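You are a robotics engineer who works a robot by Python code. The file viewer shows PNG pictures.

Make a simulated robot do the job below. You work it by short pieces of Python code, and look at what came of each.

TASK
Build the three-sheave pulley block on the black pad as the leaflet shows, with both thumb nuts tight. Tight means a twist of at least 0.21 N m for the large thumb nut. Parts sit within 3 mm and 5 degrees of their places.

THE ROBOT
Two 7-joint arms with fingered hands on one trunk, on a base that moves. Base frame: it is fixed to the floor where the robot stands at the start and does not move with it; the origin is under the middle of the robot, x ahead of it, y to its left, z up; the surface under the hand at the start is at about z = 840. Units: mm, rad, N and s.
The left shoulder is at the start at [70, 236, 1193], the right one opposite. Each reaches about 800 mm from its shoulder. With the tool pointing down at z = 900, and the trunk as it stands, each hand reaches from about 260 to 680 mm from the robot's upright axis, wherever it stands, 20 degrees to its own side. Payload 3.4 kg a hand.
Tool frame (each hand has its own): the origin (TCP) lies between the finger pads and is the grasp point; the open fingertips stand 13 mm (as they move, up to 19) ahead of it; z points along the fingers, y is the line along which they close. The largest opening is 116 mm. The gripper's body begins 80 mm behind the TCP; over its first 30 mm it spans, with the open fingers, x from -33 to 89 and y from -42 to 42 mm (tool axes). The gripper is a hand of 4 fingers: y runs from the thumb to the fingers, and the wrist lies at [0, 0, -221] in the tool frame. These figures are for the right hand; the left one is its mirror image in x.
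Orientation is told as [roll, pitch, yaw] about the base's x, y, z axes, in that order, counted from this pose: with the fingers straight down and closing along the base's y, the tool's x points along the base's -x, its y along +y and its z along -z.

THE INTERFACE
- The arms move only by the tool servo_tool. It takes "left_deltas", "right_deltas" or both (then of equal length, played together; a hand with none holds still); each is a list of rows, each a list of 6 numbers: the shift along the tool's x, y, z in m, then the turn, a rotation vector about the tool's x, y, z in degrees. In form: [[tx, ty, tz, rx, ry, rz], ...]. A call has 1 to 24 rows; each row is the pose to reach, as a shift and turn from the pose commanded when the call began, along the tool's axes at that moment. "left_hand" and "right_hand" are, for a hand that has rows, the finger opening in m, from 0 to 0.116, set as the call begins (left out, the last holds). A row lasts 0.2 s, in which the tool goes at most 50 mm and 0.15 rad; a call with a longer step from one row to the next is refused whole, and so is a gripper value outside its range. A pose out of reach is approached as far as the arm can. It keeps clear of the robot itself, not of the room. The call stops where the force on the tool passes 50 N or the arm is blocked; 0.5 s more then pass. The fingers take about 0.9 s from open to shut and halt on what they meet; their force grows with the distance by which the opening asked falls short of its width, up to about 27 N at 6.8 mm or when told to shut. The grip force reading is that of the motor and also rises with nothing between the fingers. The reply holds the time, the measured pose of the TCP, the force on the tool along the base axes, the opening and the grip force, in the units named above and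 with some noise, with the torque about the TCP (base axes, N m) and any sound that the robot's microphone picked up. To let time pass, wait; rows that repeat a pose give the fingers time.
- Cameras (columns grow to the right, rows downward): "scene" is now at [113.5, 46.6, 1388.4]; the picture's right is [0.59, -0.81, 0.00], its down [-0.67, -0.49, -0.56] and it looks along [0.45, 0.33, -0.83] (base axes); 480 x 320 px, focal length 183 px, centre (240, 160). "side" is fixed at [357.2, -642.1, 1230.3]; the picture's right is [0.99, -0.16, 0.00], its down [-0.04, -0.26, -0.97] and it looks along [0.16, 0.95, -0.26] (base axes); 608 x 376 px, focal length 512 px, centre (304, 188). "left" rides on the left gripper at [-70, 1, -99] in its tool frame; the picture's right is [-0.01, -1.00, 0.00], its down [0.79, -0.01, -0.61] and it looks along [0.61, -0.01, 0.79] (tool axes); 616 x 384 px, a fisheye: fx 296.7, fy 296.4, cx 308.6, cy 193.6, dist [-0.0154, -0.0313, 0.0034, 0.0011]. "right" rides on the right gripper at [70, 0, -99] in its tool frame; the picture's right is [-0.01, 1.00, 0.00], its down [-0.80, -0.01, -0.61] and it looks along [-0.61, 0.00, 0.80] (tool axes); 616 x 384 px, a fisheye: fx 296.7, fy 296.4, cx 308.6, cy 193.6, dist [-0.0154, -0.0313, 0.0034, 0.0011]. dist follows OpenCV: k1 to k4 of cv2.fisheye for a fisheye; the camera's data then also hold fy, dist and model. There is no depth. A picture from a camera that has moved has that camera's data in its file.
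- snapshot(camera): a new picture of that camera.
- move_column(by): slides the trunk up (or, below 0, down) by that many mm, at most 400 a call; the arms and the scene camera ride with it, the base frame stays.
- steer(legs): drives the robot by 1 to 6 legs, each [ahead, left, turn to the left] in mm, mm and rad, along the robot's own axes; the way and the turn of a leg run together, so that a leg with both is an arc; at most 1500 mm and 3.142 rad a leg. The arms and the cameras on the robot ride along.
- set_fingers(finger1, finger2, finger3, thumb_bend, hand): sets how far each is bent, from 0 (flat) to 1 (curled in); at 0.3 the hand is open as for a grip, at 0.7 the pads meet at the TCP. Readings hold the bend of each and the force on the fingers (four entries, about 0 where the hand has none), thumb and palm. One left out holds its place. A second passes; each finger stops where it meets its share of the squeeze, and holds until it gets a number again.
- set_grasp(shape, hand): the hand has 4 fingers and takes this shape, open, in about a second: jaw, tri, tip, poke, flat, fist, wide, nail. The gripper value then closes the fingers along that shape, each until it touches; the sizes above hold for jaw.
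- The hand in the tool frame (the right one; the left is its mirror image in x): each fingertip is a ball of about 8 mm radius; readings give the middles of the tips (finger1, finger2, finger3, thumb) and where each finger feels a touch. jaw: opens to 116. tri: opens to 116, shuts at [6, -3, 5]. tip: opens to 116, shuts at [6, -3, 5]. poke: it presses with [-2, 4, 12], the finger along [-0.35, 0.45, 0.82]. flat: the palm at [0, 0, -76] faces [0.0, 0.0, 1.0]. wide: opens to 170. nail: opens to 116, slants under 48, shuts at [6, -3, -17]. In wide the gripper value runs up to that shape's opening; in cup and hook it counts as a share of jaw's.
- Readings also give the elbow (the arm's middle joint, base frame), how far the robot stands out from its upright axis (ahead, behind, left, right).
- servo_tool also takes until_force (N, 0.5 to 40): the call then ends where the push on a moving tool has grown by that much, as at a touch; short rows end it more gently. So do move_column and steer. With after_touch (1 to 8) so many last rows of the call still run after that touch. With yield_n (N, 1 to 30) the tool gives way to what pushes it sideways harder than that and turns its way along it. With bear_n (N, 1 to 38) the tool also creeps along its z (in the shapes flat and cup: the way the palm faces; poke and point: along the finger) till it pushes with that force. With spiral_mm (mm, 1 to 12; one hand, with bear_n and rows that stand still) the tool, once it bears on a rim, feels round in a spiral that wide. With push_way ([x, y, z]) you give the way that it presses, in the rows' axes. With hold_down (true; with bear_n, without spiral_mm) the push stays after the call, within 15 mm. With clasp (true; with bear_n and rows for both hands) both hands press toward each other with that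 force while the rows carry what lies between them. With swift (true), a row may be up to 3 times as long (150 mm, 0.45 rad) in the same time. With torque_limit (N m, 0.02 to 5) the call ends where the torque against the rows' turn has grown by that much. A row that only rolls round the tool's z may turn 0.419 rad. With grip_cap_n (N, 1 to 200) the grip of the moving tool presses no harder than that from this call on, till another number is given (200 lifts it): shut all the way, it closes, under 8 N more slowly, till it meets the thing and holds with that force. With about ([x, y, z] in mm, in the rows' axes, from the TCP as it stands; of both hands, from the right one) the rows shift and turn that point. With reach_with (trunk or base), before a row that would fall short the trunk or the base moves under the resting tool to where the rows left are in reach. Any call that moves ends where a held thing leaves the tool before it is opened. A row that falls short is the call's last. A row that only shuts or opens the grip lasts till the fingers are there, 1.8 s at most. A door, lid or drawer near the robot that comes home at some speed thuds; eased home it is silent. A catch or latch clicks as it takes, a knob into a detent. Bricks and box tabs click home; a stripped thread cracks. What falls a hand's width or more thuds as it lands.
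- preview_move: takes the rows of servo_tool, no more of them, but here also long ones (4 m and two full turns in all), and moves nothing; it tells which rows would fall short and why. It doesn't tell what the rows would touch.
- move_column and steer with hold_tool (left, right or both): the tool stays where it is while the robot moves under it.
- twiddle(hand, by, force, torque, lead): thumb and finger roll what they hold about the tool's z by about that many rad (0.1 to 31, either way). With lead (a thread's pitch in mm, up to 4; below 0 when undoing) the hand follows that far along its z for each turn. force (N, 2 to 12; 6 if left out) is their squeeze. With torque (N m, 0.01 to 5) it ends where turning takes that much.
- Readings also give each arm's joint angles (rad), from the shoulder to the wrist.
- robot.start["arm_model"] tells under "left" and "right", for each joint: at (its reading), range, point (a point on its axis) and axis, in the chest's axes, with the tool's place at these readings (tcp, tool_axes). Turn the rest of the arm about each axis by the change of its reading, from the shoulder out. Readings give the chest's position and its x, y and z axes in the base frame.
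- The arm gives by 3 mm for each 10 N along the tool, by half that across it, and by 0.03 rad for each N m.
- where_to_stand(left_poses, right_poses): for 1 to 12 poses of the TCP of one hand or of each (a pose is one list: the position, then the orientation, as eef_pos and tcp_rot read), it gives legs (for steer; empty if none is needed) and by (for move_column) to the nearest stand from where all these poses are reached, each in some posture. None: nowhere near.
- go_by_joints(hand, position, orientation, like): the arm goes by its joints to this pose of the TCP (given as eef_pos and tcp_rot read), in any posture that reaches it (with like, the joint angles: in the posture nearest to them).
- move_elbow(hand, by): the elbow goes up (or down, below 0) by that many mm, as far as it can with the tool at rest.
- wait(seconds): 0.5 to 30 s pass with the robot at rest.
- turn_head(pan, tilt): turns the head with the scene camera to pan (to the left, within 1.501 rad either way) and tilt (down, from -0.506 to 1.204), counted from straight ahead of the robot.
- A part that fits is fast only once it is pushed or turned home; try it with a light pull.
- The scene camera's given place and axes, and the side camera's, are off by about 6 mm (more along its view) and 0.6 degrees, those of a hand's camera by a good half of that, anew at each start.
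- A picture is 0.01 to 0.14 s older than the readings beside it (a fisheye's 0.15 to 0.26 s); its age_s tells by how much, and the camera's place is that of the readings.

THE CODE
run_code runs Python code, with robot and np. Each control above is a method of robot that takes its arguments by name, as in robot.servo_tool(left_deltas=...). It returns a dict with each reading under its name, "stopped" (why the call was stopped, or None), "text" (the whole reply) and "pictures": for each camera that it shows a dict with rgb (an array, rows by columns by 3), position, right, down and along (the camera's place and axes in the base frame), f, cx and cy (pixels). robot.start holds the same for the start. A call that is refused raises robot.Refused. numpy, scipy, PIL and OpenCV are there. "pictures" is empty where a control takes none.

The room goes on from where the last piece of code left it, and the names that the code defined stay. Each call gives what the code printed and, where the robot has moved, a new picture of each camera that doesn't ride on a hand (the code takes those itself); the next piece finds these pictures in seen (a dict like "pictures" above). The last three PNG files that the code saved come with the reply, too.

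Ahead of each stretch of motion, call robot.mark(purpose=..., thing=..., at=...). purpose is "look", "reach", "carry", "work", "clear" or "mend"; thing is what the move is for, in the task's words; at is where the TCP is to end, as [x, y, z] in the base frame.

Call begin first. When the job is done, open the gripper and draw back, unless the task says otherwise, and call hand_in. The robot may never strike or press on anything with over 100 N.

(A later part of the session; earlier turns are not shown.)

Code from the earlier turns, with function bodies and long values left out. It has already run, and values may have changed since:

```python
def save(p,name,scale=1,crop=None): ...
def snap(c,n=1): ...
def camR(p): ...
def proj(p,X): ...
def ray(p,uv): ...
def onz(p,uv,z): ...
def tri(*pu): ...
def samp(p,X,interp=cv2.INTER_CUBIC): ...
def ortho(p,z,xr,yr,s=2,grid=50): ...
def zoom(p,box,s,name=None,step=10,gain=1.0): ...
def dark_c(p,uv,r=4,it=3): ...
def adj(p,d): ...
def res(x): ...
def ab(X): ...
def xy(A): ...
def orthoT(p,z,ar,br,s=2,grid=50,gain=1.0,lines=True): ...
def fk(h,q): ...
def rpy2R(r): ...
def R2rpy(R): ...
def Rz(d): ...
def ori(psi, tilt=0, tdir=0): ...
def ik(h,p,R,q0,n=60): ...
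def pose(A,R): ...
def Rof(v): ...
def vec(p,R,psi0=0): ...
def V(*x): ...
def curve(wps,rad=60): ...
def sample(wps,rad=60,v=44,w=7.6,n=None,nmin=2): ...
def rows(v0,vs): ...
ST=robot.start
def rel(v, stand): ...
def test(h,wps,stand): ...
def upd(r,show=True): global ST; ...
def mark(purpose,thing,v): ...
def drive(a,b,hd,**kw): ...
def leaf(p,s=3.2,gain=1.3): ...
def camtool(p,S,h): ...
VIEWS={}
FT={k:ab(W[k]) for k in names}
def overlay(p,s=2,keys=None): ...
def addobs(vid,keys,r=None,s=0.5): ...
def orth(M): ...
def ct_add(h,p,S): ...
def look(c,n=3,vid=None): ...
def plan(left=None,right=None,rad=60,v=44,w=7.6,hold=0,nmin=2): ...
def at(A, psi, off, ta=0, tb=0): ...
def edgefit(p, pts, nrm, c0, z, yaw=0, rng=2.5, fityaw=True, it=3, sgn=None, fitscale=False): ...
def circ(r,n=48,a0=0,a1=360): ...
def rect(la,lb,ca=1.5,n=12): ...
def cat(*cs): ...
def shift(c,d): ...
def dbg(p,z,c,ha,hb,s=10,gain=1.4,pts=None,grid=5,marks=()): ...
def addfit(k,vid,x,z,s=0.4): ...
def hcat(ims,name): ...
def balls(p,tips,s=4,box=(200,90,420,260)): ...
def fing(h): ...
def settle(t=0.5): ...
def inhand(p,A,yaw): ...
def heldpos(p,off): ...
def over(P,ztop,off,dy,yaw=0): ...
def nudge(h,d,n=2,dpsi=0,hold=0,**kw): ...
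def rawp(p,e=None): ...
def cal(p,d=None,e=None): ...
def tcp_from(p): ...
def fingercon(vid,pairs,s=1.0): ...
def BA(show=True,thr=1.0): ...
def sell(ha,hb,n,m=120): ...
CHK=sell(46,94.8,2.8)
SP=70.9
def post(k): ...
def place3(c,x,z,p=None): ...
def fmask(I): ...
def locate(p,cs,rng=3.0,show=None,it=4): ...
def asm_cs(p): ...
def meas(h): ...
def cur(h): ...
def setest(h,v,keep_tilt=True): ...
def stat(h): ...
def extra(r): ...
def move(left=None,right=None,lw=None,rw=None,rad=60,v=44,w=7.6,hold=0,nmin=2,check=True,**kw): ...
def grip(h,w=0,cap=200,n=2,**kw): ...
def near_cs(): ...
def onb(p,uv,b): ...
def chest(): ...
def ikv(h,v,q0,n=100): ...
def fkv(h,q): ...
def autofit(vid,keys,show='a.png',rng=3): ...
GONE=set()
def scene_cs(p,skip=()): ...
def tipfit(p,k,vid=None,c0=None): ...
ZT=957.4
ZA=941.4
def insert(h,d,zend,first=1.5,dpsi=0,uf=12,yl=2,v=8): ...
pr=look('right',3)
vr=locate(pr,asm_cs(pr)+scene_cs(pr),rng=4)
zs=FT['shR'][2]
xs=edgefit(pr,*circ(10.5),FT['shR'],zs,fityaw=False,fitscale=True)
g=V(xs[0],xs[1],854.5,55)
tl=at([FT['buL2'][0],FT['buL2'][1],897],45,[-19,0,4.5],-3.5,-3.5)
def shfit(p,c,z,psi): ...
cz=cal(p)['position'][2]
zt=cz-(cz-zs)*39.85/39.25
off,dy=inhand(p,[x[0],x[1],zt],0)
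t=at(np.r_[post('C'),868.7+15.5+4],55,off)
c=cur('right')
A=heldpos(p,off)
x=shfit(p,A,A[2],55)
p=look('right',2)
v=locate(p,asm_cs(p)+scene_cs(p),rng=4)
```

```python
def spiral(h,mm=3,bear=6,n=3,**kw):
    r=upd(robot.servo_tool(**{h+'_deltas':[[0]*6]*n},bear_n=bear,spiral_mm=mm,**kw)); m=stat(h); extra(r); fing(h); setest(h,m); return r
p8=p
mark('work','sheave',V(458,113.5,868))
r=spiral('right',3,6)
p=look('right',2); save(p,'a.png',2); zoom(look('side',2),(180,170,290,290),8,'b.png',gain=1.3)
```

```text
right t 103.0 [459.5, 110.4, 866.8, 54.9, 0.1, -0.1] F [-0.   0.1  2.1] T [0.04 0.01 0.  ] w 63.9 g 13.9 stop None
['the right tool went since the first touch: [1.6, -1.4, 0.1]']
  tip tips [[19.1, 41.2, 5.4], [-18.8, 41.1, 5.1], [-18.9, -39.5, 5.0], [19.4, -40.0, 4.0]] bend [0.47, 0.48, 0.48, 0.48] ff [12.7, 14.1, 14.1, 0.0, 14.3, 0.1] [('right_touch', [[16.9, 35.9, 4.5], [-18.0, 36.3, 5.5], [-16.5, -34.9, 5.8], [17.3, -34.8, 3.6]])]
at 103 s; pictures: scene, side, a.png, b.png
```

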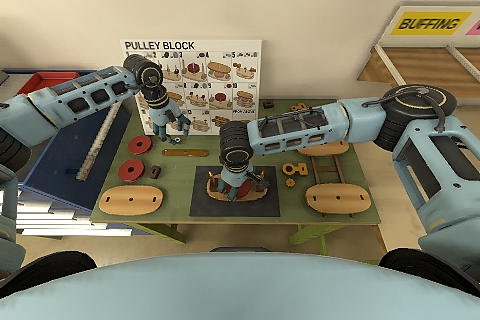

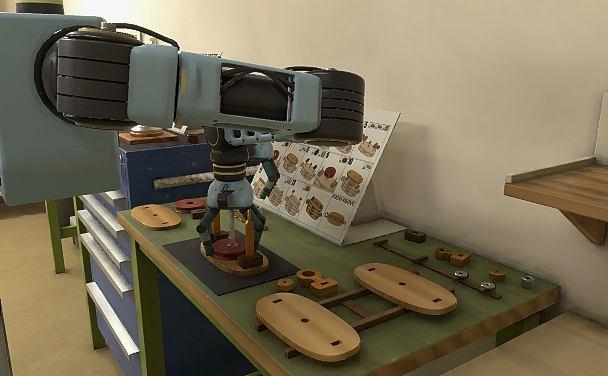

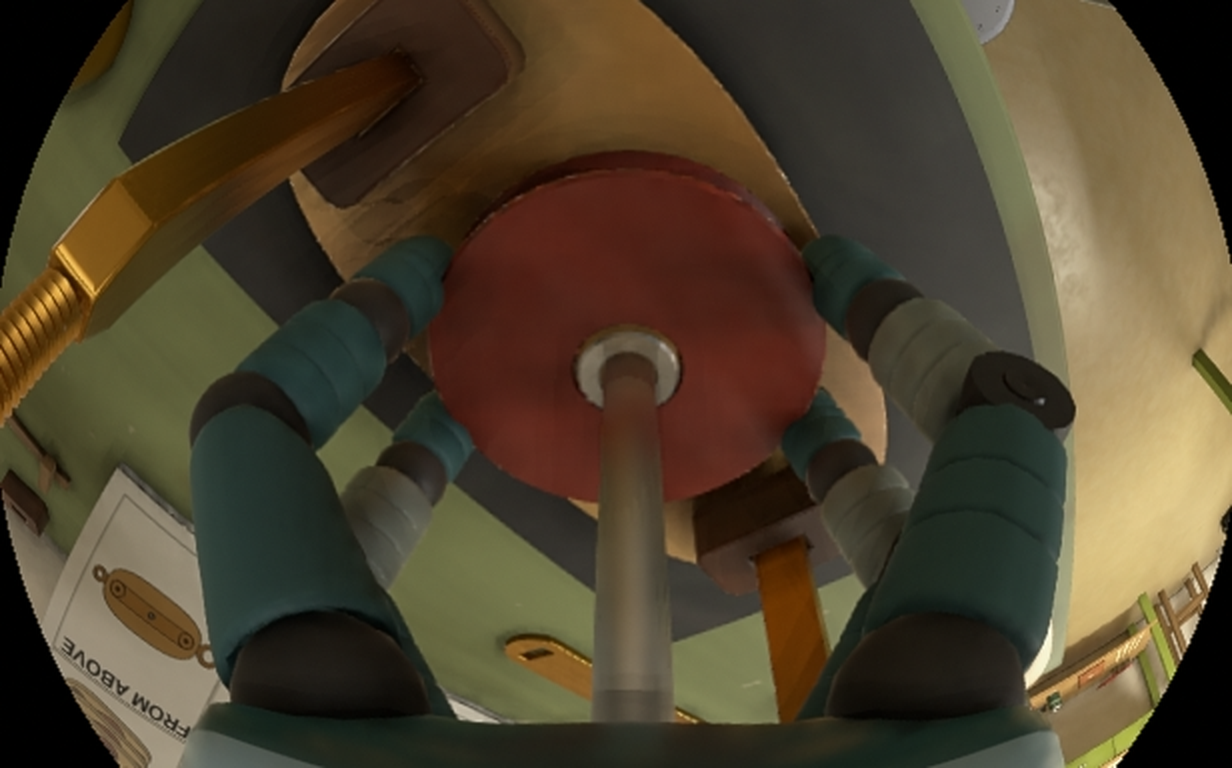

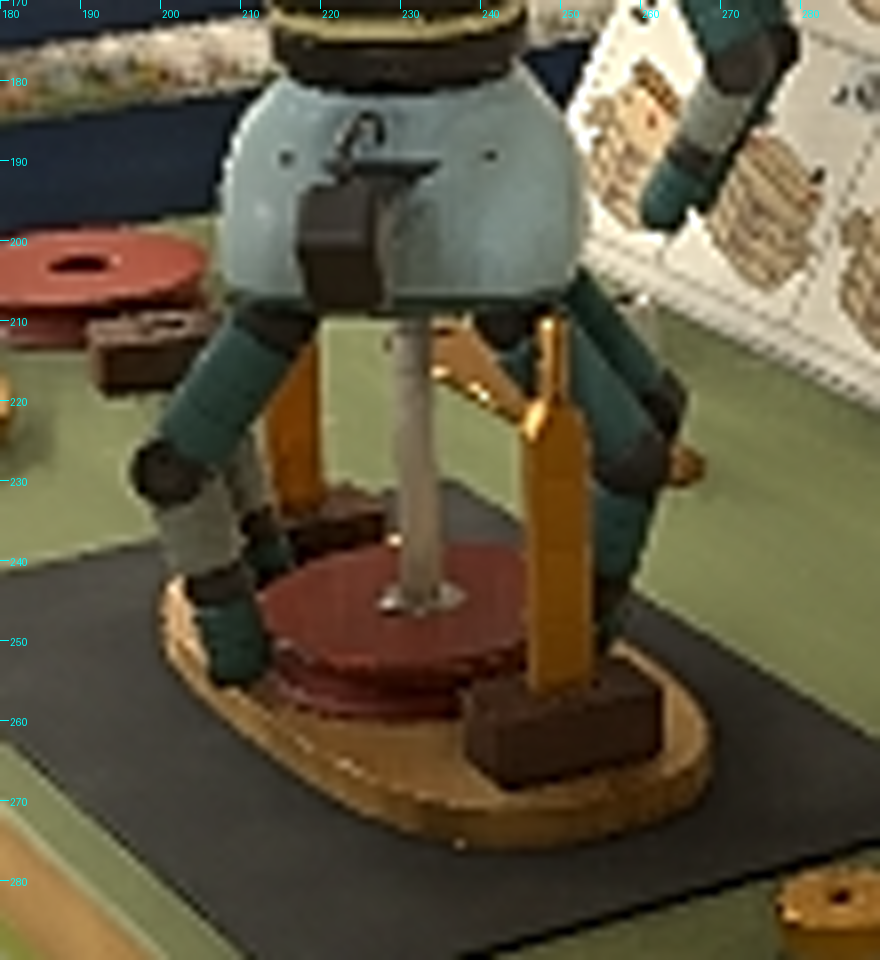

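```python
mark('clear','sheave',cur('right'))
r=grip('right',84,n=2)
c=cur('right'); t=V(421.5,-180,925,-88.7)
mark('reach','cheek',t)
r=move(right=[V(c[0],c[1],1005,50),V(455,-90,985,-50),t],rad=[28,60],w=8.2,hold=1)
print(ST['right_joint angles'],ab(ST['right_elbow']))
p=look('right',3); v=locate(p,scene_cs(p),rng=4,show='a.png'); print(v)
pl=look('left',3); vl=locate(pl,scene_cs(pl),rng=4,show='b.png'); print(vl,cur('left'))
zoom(look('side',2),(180,170,290,290),8,'c.png',gain=1.3)
```

```text
right t 104.6 [459.0, 110.8, 867.6, 55.0, 0.0, -0.2] F [ 0.   0.3 -0.4] T [0. 0. 0.] w 84.3 g 0.1 stop None
  tip tips [[18.6, 50.0, 4.8], [-19.5, 50.0, 5.6], [-19.8, -50.3, 5.8], [18.4, -50.3, 5.1]] bend [0.41, 0.41, 0.41, 0.41] ff [0.1, 0.1, 0.0, 0.0, 0.0, 0.0] []
right t 110.3 [420.9, -180.6, 923.5, -88.4, -0.1, -0.0] F [-1.6 -0.7 -0.1] T [-0.04 -0.01 -0.01] w 84.3 g 0.1 stop None
[1.412, 1.581, -1.655, 2.51, 1.374, -1.428, 0.932] [ 222.72 -411.42 1194.5 ]
  locate: e [-1.51  2.18  0.79  0.02 -0.01 -0.02] inliers 71 / 97
[ 420.   -179.3   923.85  -88.36   -0.03   -0.05]
  locate: e [-2.08 -1.28  0.1   0.01 -0.03 -0.02] inliers 114 / 151
[624.43 317.02 901.19  45.08  -3.2   -3.47] [623.92 318.38 902.74  45.    -3.5   -3.5 ]
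at 110 s; pictures: scene, side, a.png, b.png, c.png
```

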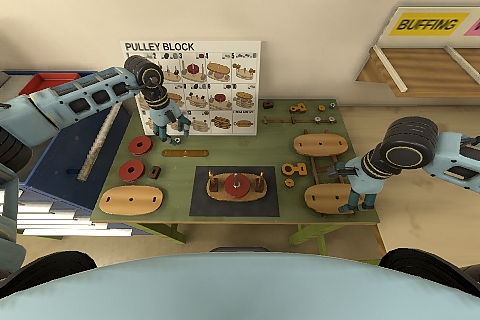

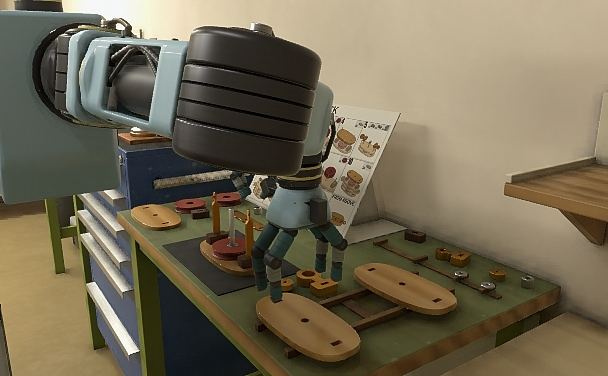

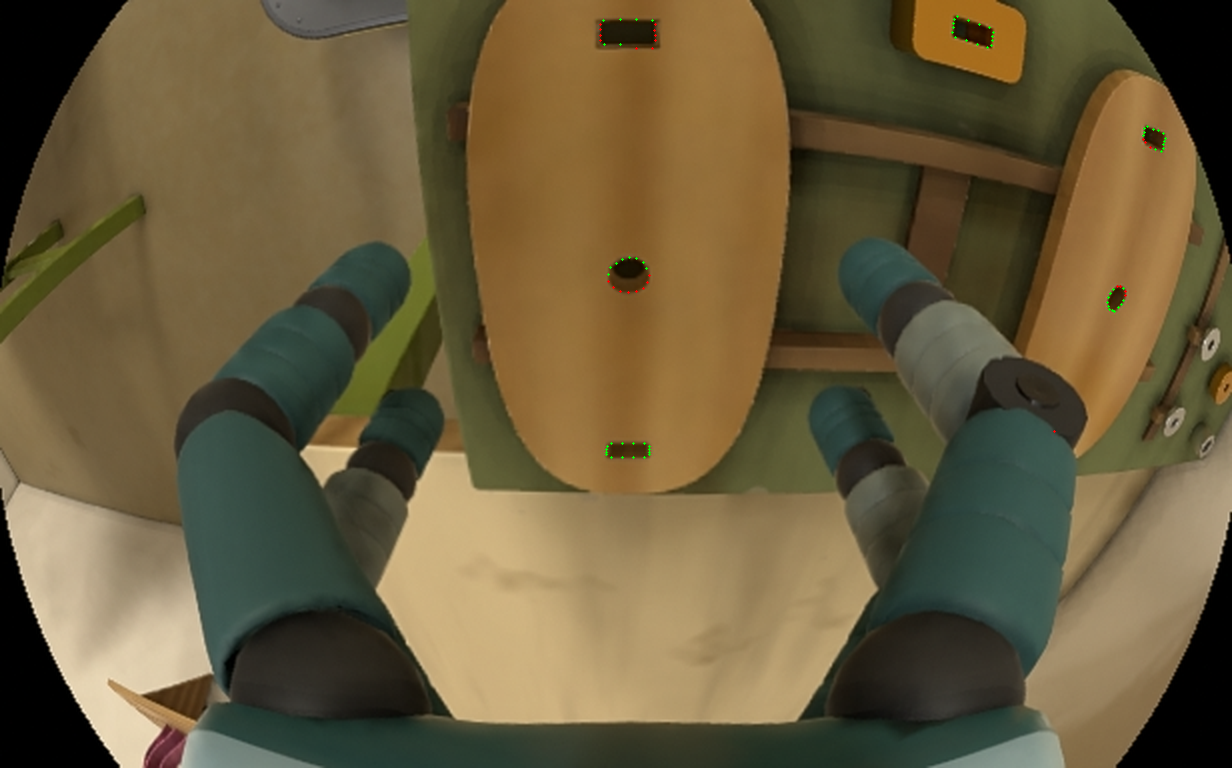

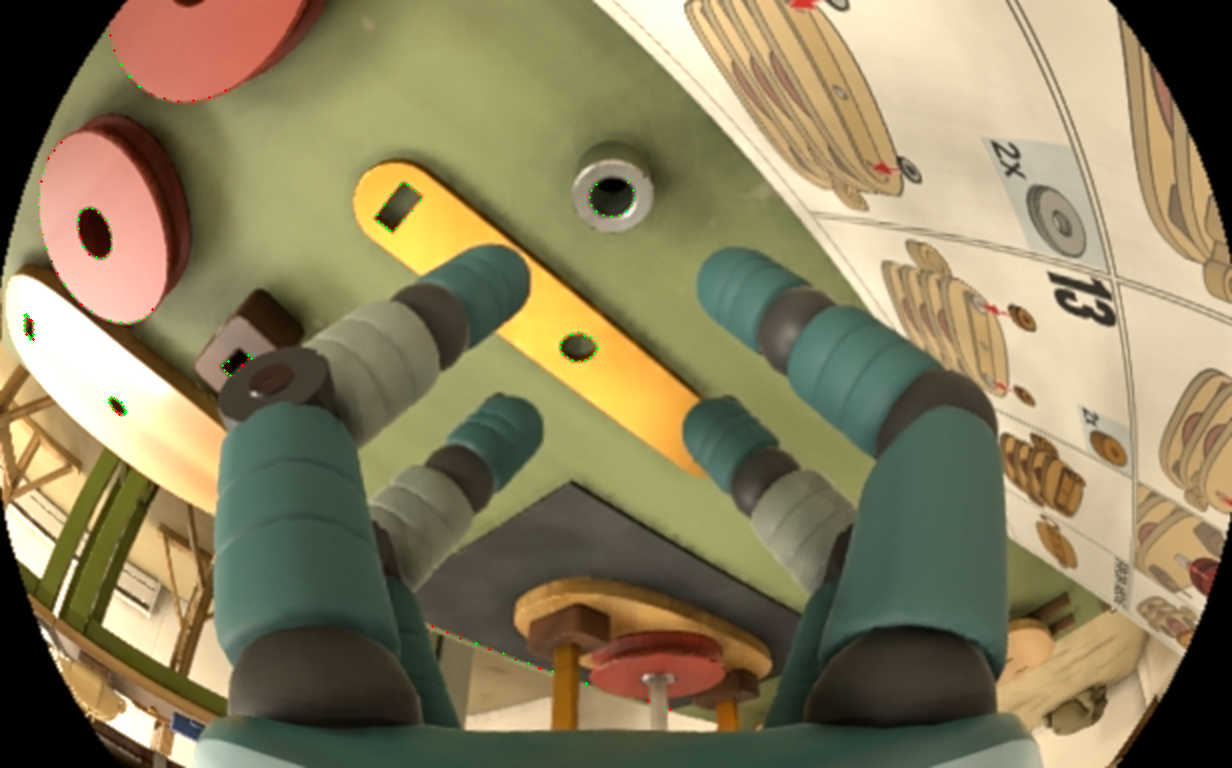

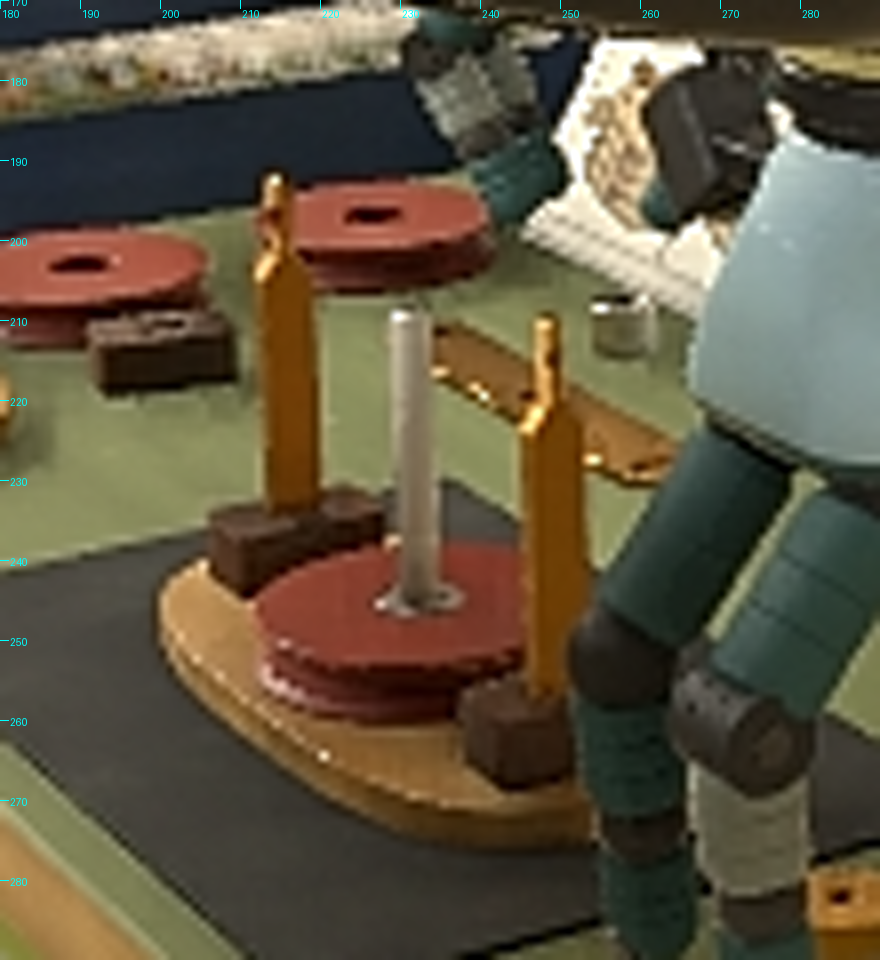

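```python
CSL=rect(16,8,2,8)
HOLES=cat(shift(CSL,[0,SP]),shift(CSL,[0,-SP]),circ(5.8,24))
def chkfit(p,c,z,yaw,fitscale=False):
    k=((ab(cal(p)['position'])[:2]-(CHK[0]@Rz(yaw)[:2,:2].T+c[:2]))*(CHK[1]@Rz(yaw)[:2,:2].T)).sum(1)<3
    x=edgefit(p,CHK[0][k],CHK[1][k],c,z-0.5,yaw,rng=2.5,it=4,fitscale=True); d1=edgefit.dbg
    y=edgefit(p,*HOLES,x,z,x[2],rng=1.6,it=4,fitscale=True); print('  outline',x,np.round(d1[1:],2),'holes',y,np.round(edgefit.dbg[1:],2))
    edgefit.dbg=(np.vstack([d1[0],edgefit.dbg[0]]),)+d1[1:]
    return x,y
zc=FT['R1c'][2]; x,y=chkfit(p,FT['R1c'],zc,1.3)
setest('right',v)
g=V((x[0]+y[0])/2-0.25,-180.5,861.5,-90+(x[2]+y[2])/2); print(g)
r=move(right=[g+V(0,0,30),g],rw=108,v=16,rad=15)
r=grip('right',0,cap=20,n=3)
settle(); stat('right'); fing('right')
p=look('right',3); v=locate(p,scene_cs(p,['R1a','R1b','R1c']),rng=4,show='a.png'); print(v)
x,y=chkfit(p,FT['R1c'],zc,1.3); dbg(p,zc,x,65,105,6).save('b.png')
```

```text
outline [ 421.27 -190.35    1.44] [ 0.11 -0.18] holes [ 421.45 -190.31    1.14] [ 0.2  -0.23]
[ 421.11 -180.5   861.5   -88.71    0.      0.  ]
right t 111.9 [421.3, -182.5, 861.2, -89.0, -0.2, -0.1] F [ 0.3 -0.3 -0.6] T [ 0.    0.05 -0.01] w 108.0 g 0.0 stop None
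right t 113.7 [421.3, -182.6, 861.2, -89.0, -0.2, -0.1] F [-0.2 -0.1 -0.3] T [-0.01  0.02 -0.05] w 83.7 g 20.2 stop None
  tip tips [[18.7, 50.7, 4.3], [-18.8, 51.8, 5.8], [-20.0, -49.8, 5.0], [19.3, -48.1, 4.9]] bend [0.4, 0.4, 0.42, 0.42] ff [18.4, 17.8, 17.9, 0.0, 18.5, 0.0] [('right_touch', [[17.9, 47.8, 2.4], [-19.0, 47.0, 3.3], [-18.5, -43.9, 5.0], [17.7, -44.0, 5.3]])]
right t 114.2 [421.3, -182.5, 861.2, -89.0, -0.2, -0.1] F [-0.1 -0.3  0. ] T [-0.07  0.06 -0.02] w 83.7 g 19.5 stop None
  tip tips [[18.7, 50.7, 4.3], [-18.8, 51.8, 5.8], [-20.0, -49.8, 5.0], [19.3, -48.1, 4.9]] bend [0.4, 0.4, 0.42, 0.42] ff [18.3, 17.8, 17.8, 0.1, 18.5, 0.1] [('right_touch', [[17.9, 47.8, 2.5], [-19.1, 47.0, 3.7], [-19.1, -44.1, 5.0], [19.0, -43.8, 5.5]])]
  locate: e [-0.52  1.6  -0.15  0.01  0.    0.01] inliers 16 / 16
[ 420.9  -180.89  861.36  -88.91   -0.13   -0.17]
  outline [ 422.4  -190.66    1.18] [ 0.2  -0.48] holes [ 422.49 -189.82    0.82] [ 0.18 -0.31]
at 114 s; pictures: scene, side, a.png, b.png
```

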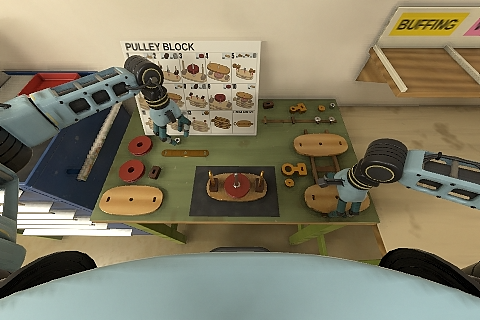

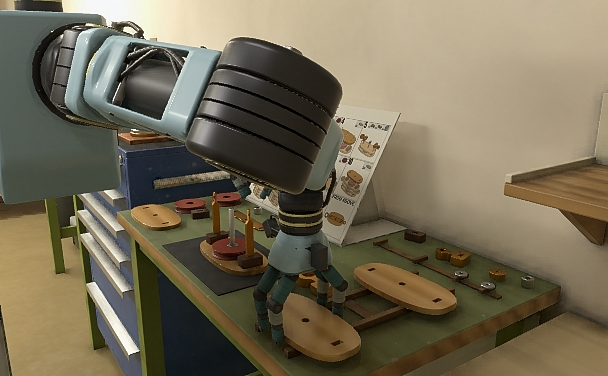

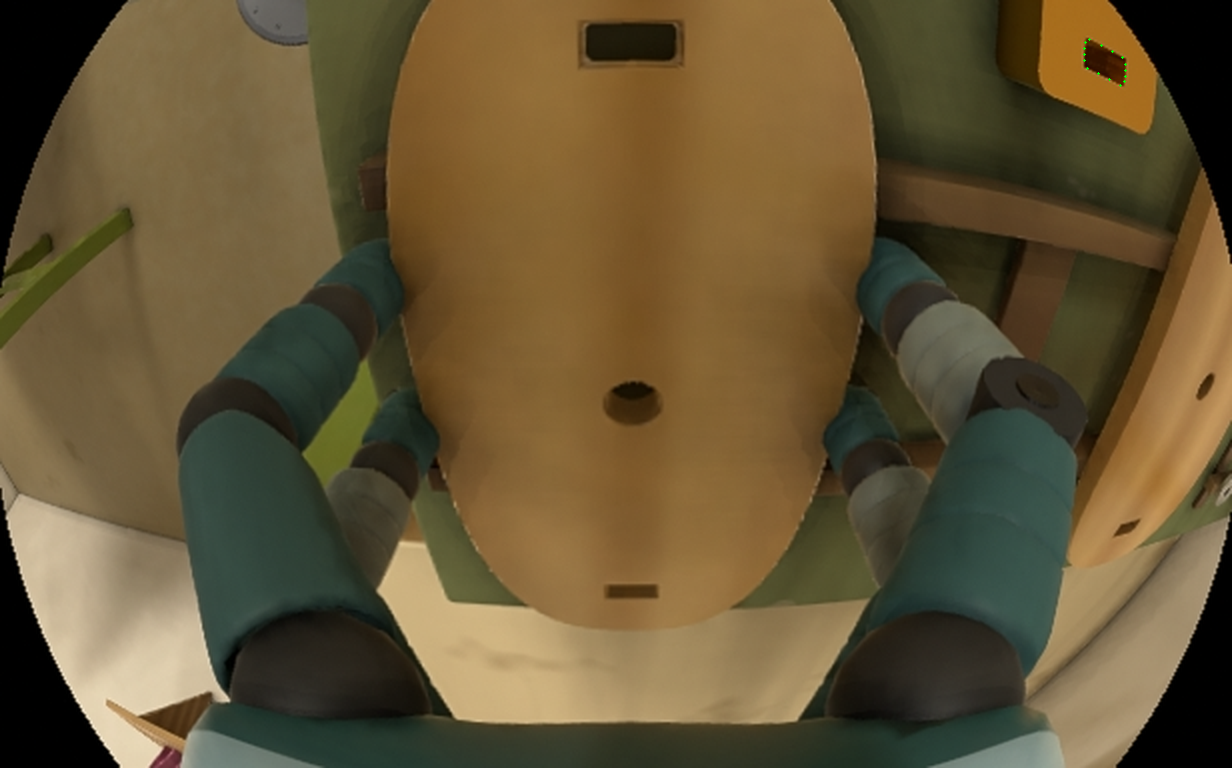

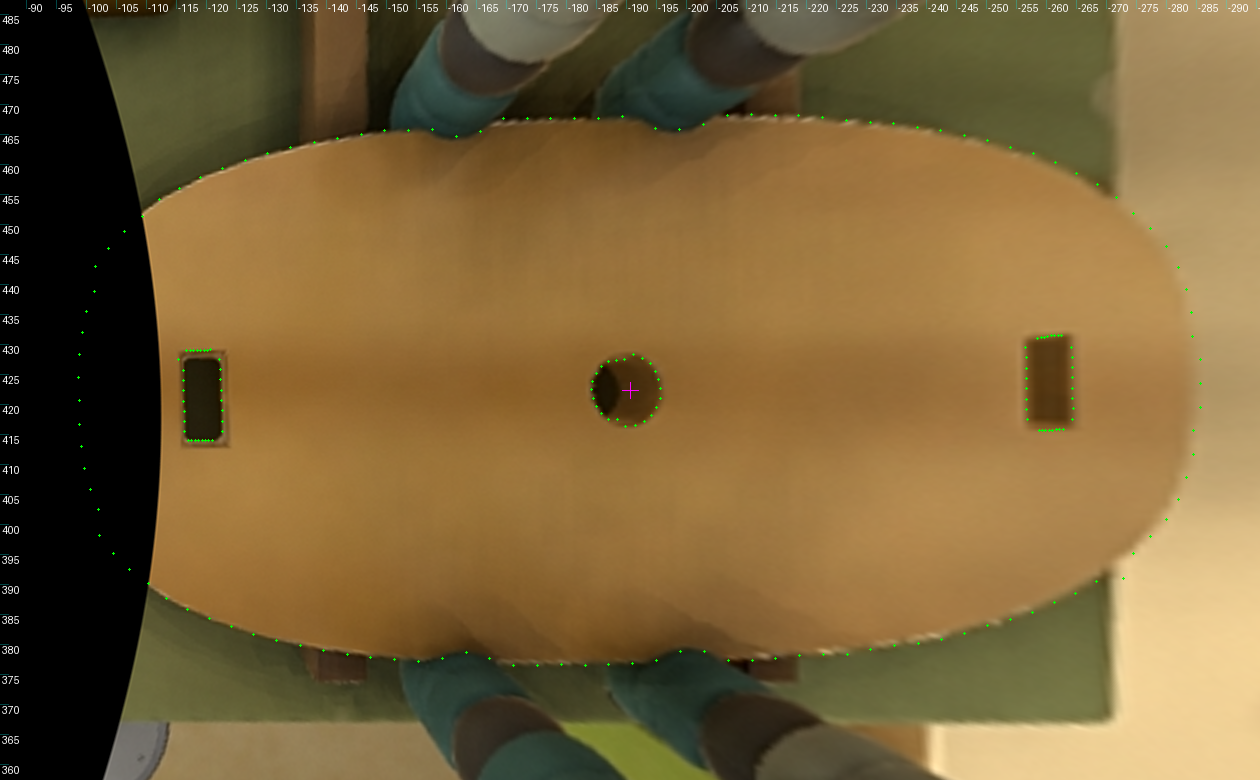

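```python
def heldchk(p,c,z,yaw):
    for i in range(2):
        x,y=chkfit(p,c,z,yaw); cz=cal(p)['position'][2]
        k=((ab(cal(p)['position'])[:2]-(CHK[0]@Rz(yaw)[:2,:2].T+c[:2]))*(CHK[1]@Rz(yaw)[:2,:2].T)).sum(1)<3
        edgefit(p,CHK[0][k],CHK[1][k],x,z-0.5,x[2],rng=2,it=3,fitscale=True); s=(46+edgefit.dbg[2]+0.15)/46
        z=cz-(cz-z)/s; c=x; yaw=x[2]
    x,y=chkfit(p,c,z,yaw); return (x+y)/2,z
x,zt=heldchk(p,x,zc,1.1); off,dy=inhand(p,[x[0],x[1],zt],x[2]); print(x,zt,off,dy)
setest('right',v); GONE|={'R1a','R1b','R1c'}
t=at([526,112,ZT+10+14],-dy,off); print(t)
mark('carry','cheek',V(459,121,880))
c=cur('right')
r=move(right=[c+V(6,0,45),V(490,-110,t[2],-90),t],rad=[30,90],hold=2); fing('right')
p=look('right',3,'right8'); v=locate(p,scene_cs(p),rng=4,show='a.png'); print(v)
A=heldpos(p,off); x,zt=heldchk(p,A,A[2],v[3]+dy); print(A,x,zt)
hcat([dbg(p,z,post(k),14,14,14,1.3,pts=[]) for k,z in (('L',ZT),('C',ZA),('R',ZT))],'b.png')
```

```text
outline [ 422.4  -190.68    1.19] [ 0.19 -0.48] holes [ 422.5  -189.82    0.83] [ 0.18 -0.31]
  outline [ 422.4  -191.24    1.16] [ 0.11 -0.07] holes [ 422.5  -190.74    0.83] [ 0.2  -0.23]
  outline [ 422.4  -191.1     1.15] [ 0.14 -0.17] holes [ 422.5  -190.45    0.82] [ 0.2  -0.25]
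[ 422.45 -190.78    0.99] 861.1175850042076 [-9.91  1.36  0.26] 89.89849361444641
[524.62 121.91 981.66 -89.9    0.     0.  ]
right t 117.9 [527.3, 119.0, 983.2, -89.9, -0.0, -0.2] F [ 0.2  0.4 -0.8] T [ 0.06 -0.02 -0.01] w 83.6 g 20.1 stop None
  (estimate reset)
  tip tips [[18.7, 50.7, 4.3], [-18.8, 51.8, 5.8], [-20.0, -49.8, 5.0], [17.9, -49.4, 4.4]] bend [0.4, 0.4, 0.42, 0.42] ff [17.7, 18.3, 17.3, 0.0, 19.0, 0.1] [('right_touch', [[17.9, 47.2, 2.5], [-19.4, 47.5, 2.8], [-17.9, -43.7, 5.6], [17.9, -44.1, 4.7]])]
  locate: e [ 0.27  0.68 -0.94  0.02 -0.01  0.01] inliers 19 / 23
[527.98 119.39 982.34 -89.98   0.09  -0.23]
  outline [529.36 109.09   0.41] [ 0.11 -0.44] holes [529.11 109.51   0.28] [ 0.17 -0.02]
  outline [529.38 108.51   0.43] [ 0.19 -0.08] holes [529.12 108.99   0.23] [0.1 0. ]
  outline [529.38 108.63   0.4 ] [ 0.17 -0.17] holes [529.16 109.14   0.24] [0.08 0.04]
[529.34 109.47 982.12] [529.27 108.89   0.32] 981.6996353286935
at 118 s; pictures: scene, side, a.png, b.png
```

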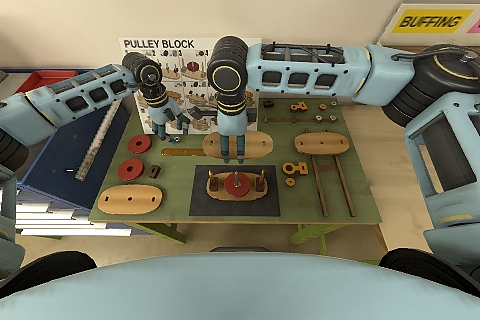

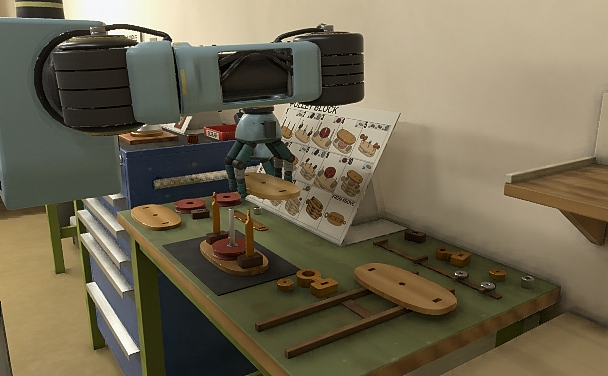

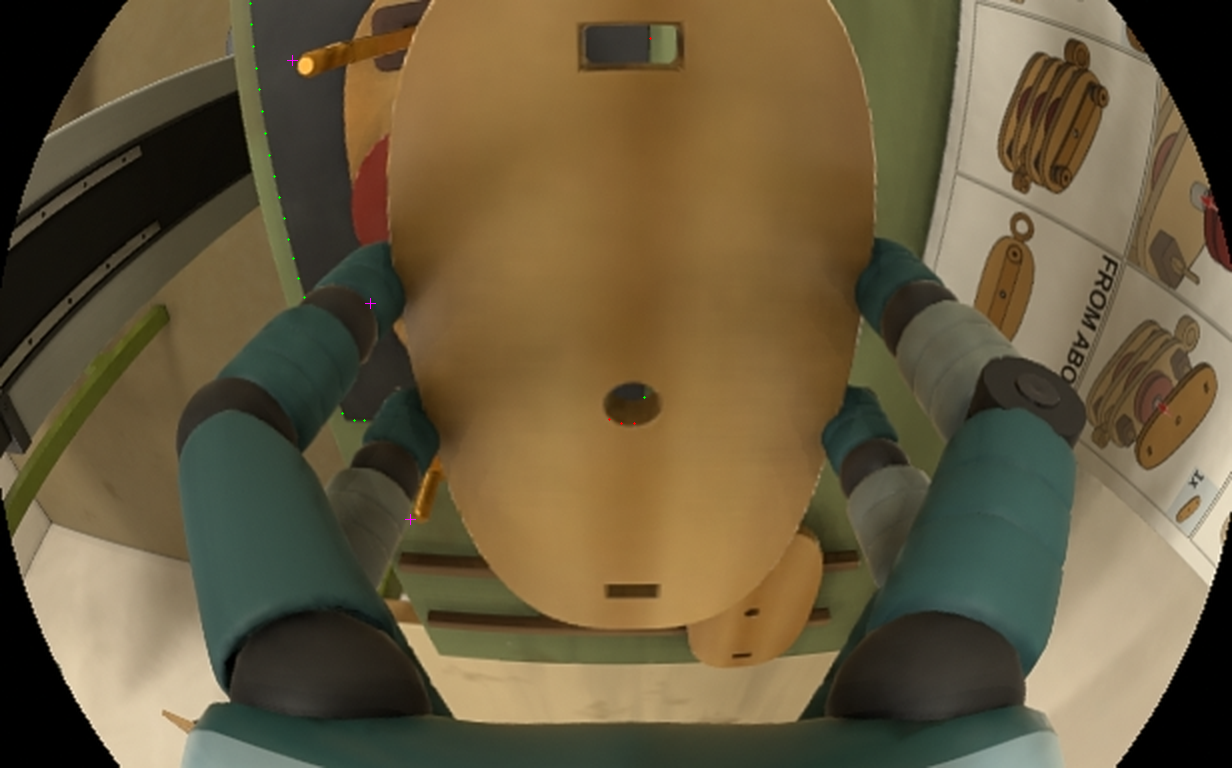

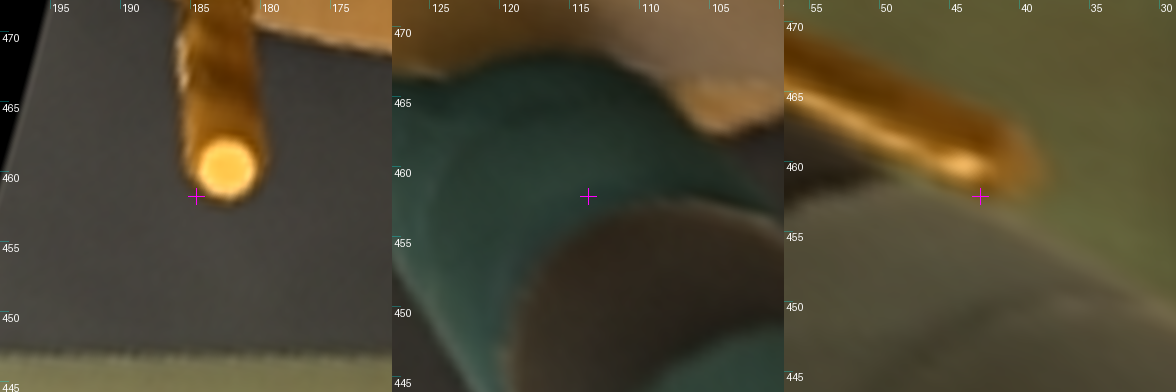

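```python
tl=edgefit(p,*circ(2.1,24),[460.2,182.5],ZT,fityaw=False,rng=1.2); print(tl)
ASM=np.array([460.1,111.5,-0.1])
off,dy=inhand(p,[x[0],x[1],zt],x[2]); setest('right',v)
t=at(np.r_[post('C'),ZT+10+4.5],ASM[2]-dy,off); print(t)
r=move(right=[t+V(12,0,5),t],v=20,rad=15,hold=2)
p=look('right',3); v=locate(p,scene_cs(p),rng=4,show='a.png'); print(v)
A=heldpos(p,off); x,zt=heldchk(p,A,A[2],v[3]+dy); print(A,x,zt)
hcat([dbg(p,ZT,post('L'),14,12,20,1.3,pts=[]),dbg(p,zt,x[:2]+Rz(x[2])[:2,:2]@[0,SP],14,12,20,1.3)],'b.png')
zoom(look('side',2),(170,150,300,280),7,'c.png',gain=1.3)
```

```text
[460.22 182.42   0.  ]
[458.88 122.   972.59 -90.4    0.     0.  ]
right t 119.5 [456.7, 121.6, 972.8, -90.4, 0.1, 0.1] F [-0.2 -0.  -0.8] T [0.   0.   0.01] w 83.6 g 19.9 stop None
  locate: e [ 0.85  0.   -0.64  0.   -0.01  0.  ] inliers 1 / 6
[457.77 121.91 972.26 -90.42   0.16   0.07]
  outline [459.15 111.75  -0.05] [ 0.19 -0.33] holes [458.89 111.75  -0.32] [0.11 0.12]
  outline [459.16 111.35  -0.06] [ 0.19 -0.09] holes [458.9  111.55  -0.33] [0.1  0.11]
  outline [459.14 111.44  -0.04] [ 0.18 -0.17] holes [458.89 111.61  -0.32] [0.1  0.11]
[458.99 111.41 971.57] [459.02 111.53  -0.18] 971.2959346610264
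at 120 s; pictures: scene, side, a.png, b.png, c.png
```

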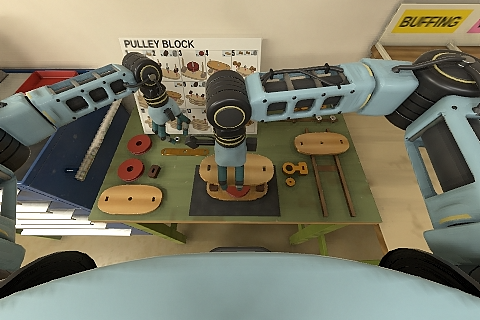

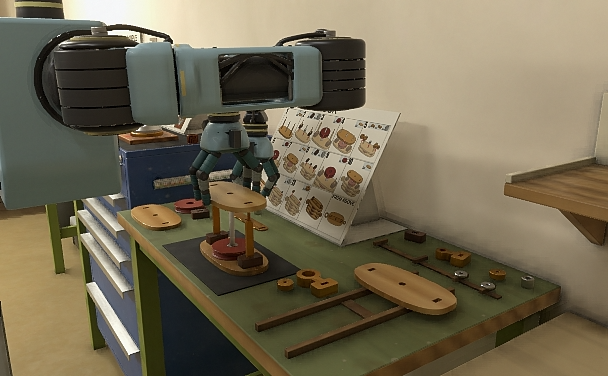

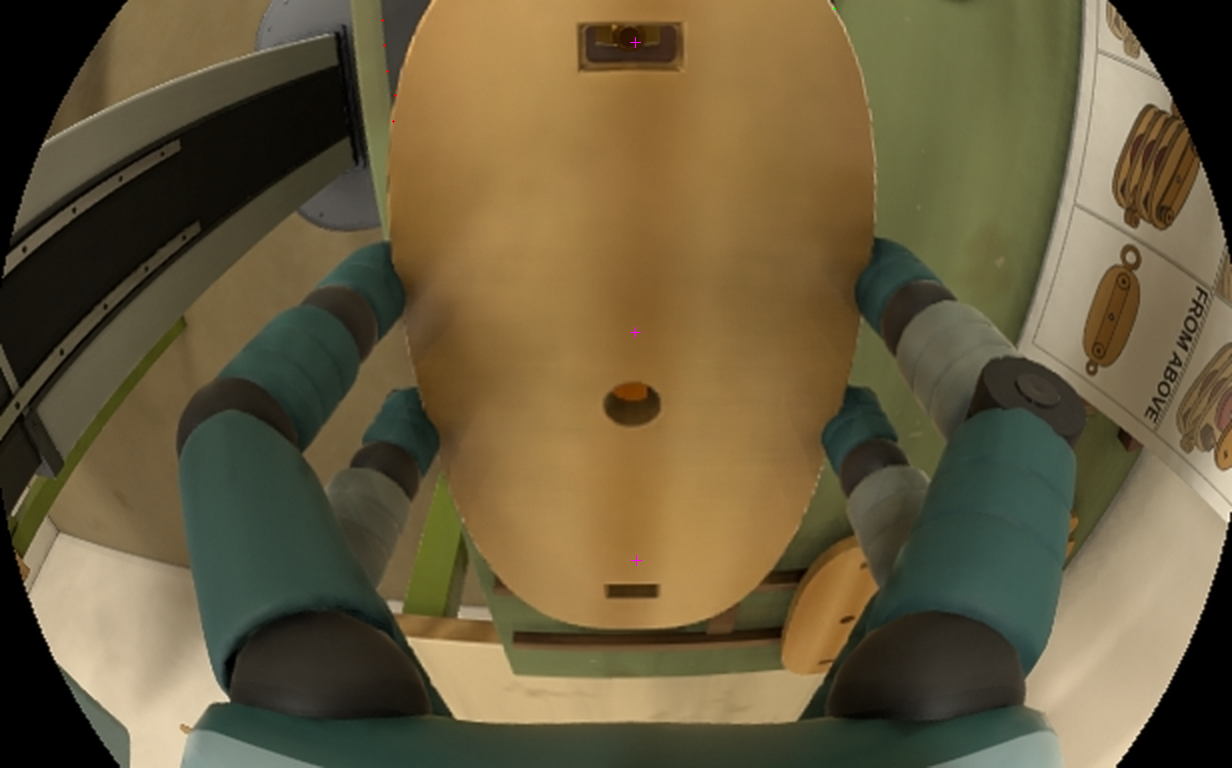

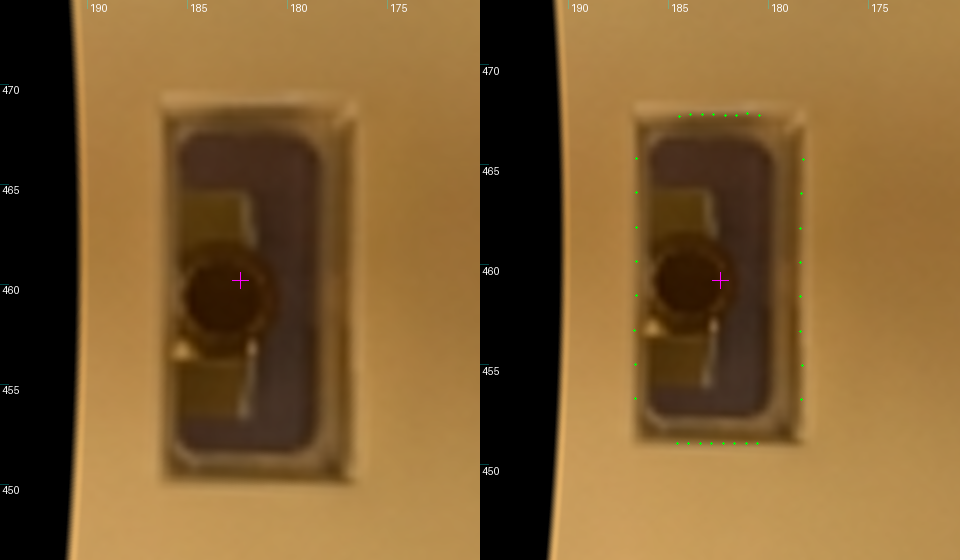

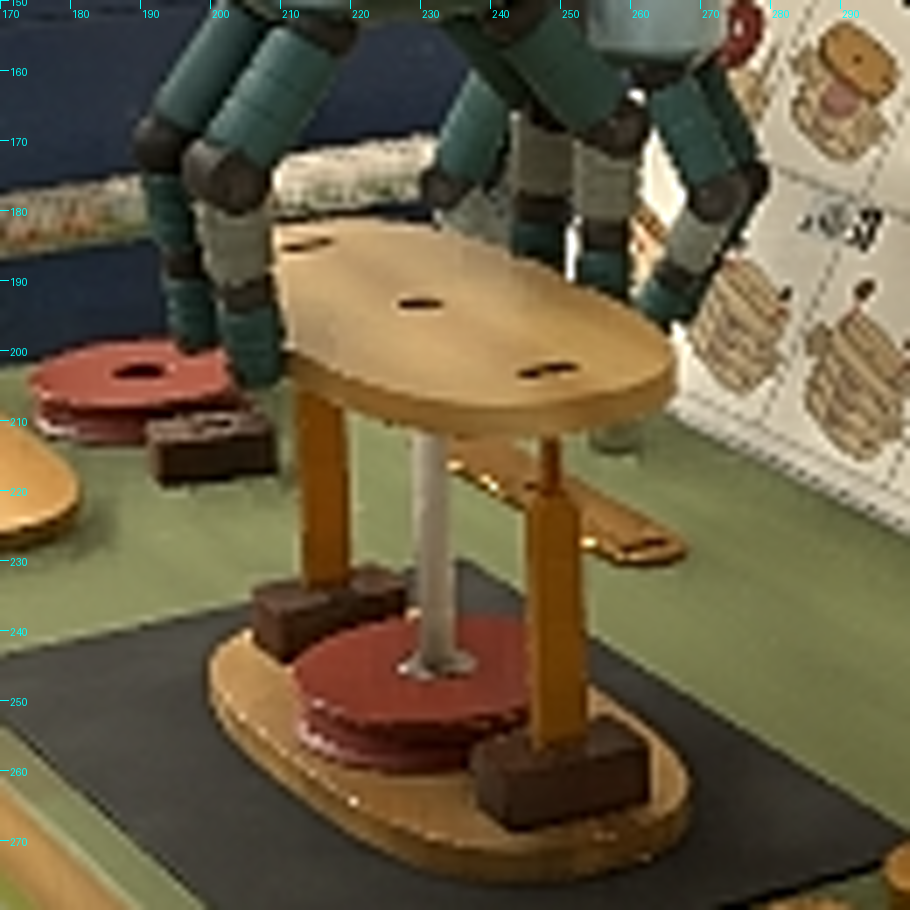

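```python
setest('right',v)
r=insert('right',np.array([0.1,0.8]),878.5,first=2,uf=13,dpsi=0.05)
p=look('right',2); save(p,'a.png',2); zoom(look('side',2),(170,170,300,290),7,'b.png',gain=1.3)
```

```text
right t 124.1 [458.7, 122.1, 879.4, -90.4, 0.0, 0.1] F [-0.4 -0.2  2.4] T [-0.07  0.06  0.  ] w 83.6 g 19.6 stop None
  tip tips [[18.7, 50.7, 4.3], [-18.8, 51.8, 5.8], [-20.0, -49.8, 5.0], [17.9, -49.4, 4.4]] bend [0.4, 0.4, 0.42, 0.42] ff [17.9, 18.4, 17.2, 0.0, 19.0, 0.0] [('right_touch', [[17.4, 47.5, 2.4], [-19.2, 46.5, 3.3], [-18.6, -44.5, 5.7], [17.8, -44.5, 4.4]])]
at 124 s; pictures: scene, side, a.png, b.png
```

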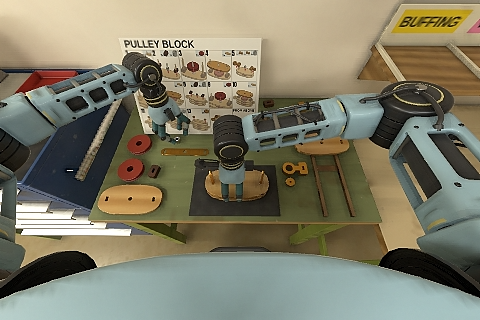

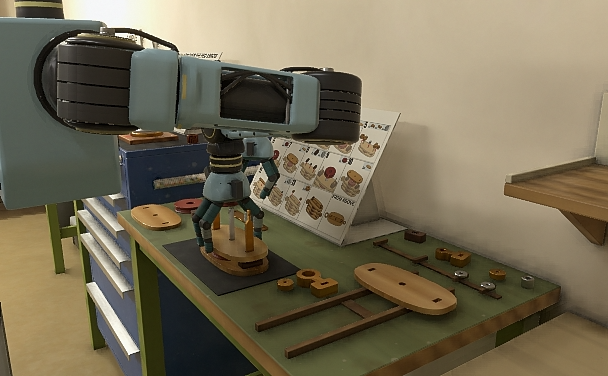

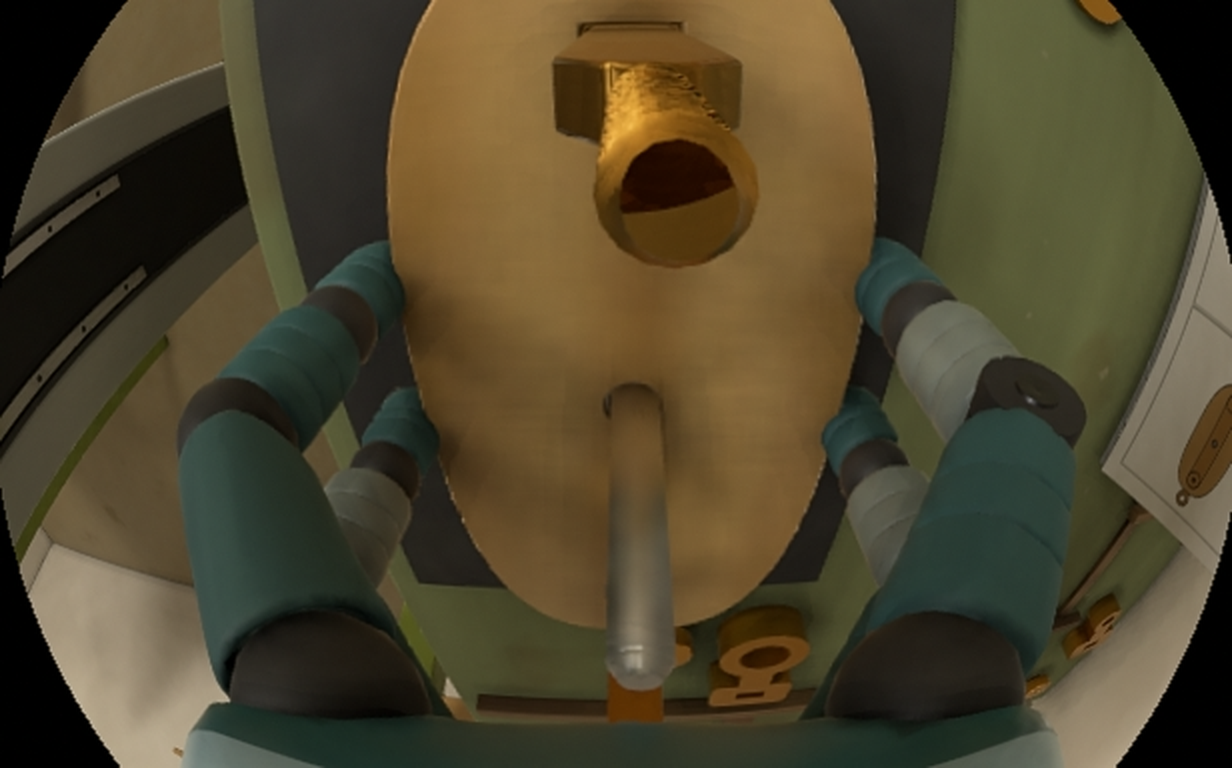

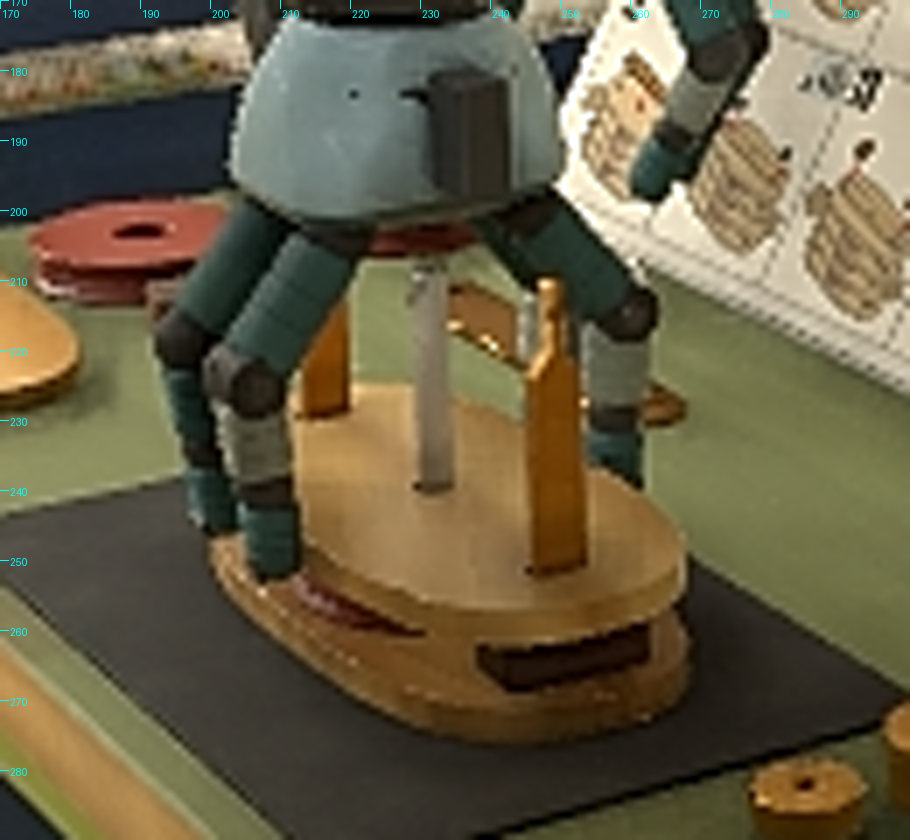

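```python
v=meas('right'); print(v)
mark('clear','cheek',cur('right'))
r=grip('right',102,n=2)
TOP=879.0
c=cur('right'); t=at([520.1,-75.5,900],0.5,[19,0,5])
mark('reach','large eye',t)
r=move(right=[V(c[0],c[1],1005,-88),V(530,-55,985,-12),t],rad=[28,50],hold=2)
p=look('right',3); v=locate(p,scene_cs(p),rng=4,show='a.png'); print(v)
EYL=cat(rect(15.2,7.3,1.5,6),shift(circ(11.9,32),[0,46.2]),shift(circ(21,30,20,160),[0,46.2]),tuple(c[rect(42,26,7,8)[1][:,1]<0.5] for c in rect(42,26,7,8)))
ze=FT['eyeLs'][2]; x=edgefit(p,*EYL,FT['eyeLs'],ze,0.5,rng=2); print(x,edgefit.dbg[1]); dbg(p,ze,x+[0,25,0],45,70,8).save('b.png')
zoom(look('side',2),(170,170,300,290),7,'c.png',gain=1.3)
```

```text
[458.68 122.09 879.35 -90.39   0.01   0.12]
right t 125.7 [458.7, 121.8, 879.1, -90.4, 0.0, 0.1] F [-0.1  0.1 -0. ] T [-0.03 -0.03 -0.01] w 101.7 g 0.1 stop None
  tip tips [[18.7, 58.9, 5.1], [-18.0, 58.9, 5.1], [-18.3, -59.5, 4.5], [17.6, -58.8, 4.2]] bend [0.35, 0.35, 0.34, 0.35] ff [0.0, 0.0, 0.0, 0.0, 0.0, 0.0] []
right t 130.1 [540.4, -76.3, 903.5, 0.4, 0.0, 0.3] F [ 0.3  0.3 -0. ] T [0.   0.   0.02] w 101.3 g 0.1 stop None
  locate: e [-1.29  0.35 -0.53 -0.02  0.02  0.07] inliers 59 / 72
[539.28 -75.54 903.37   0.57   0.07   0.31]
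[ 520.33 -102.74    0.68] 0.09633129924069456
at 130 s; pictures: scene, side, a.png, b.png, c.png
```

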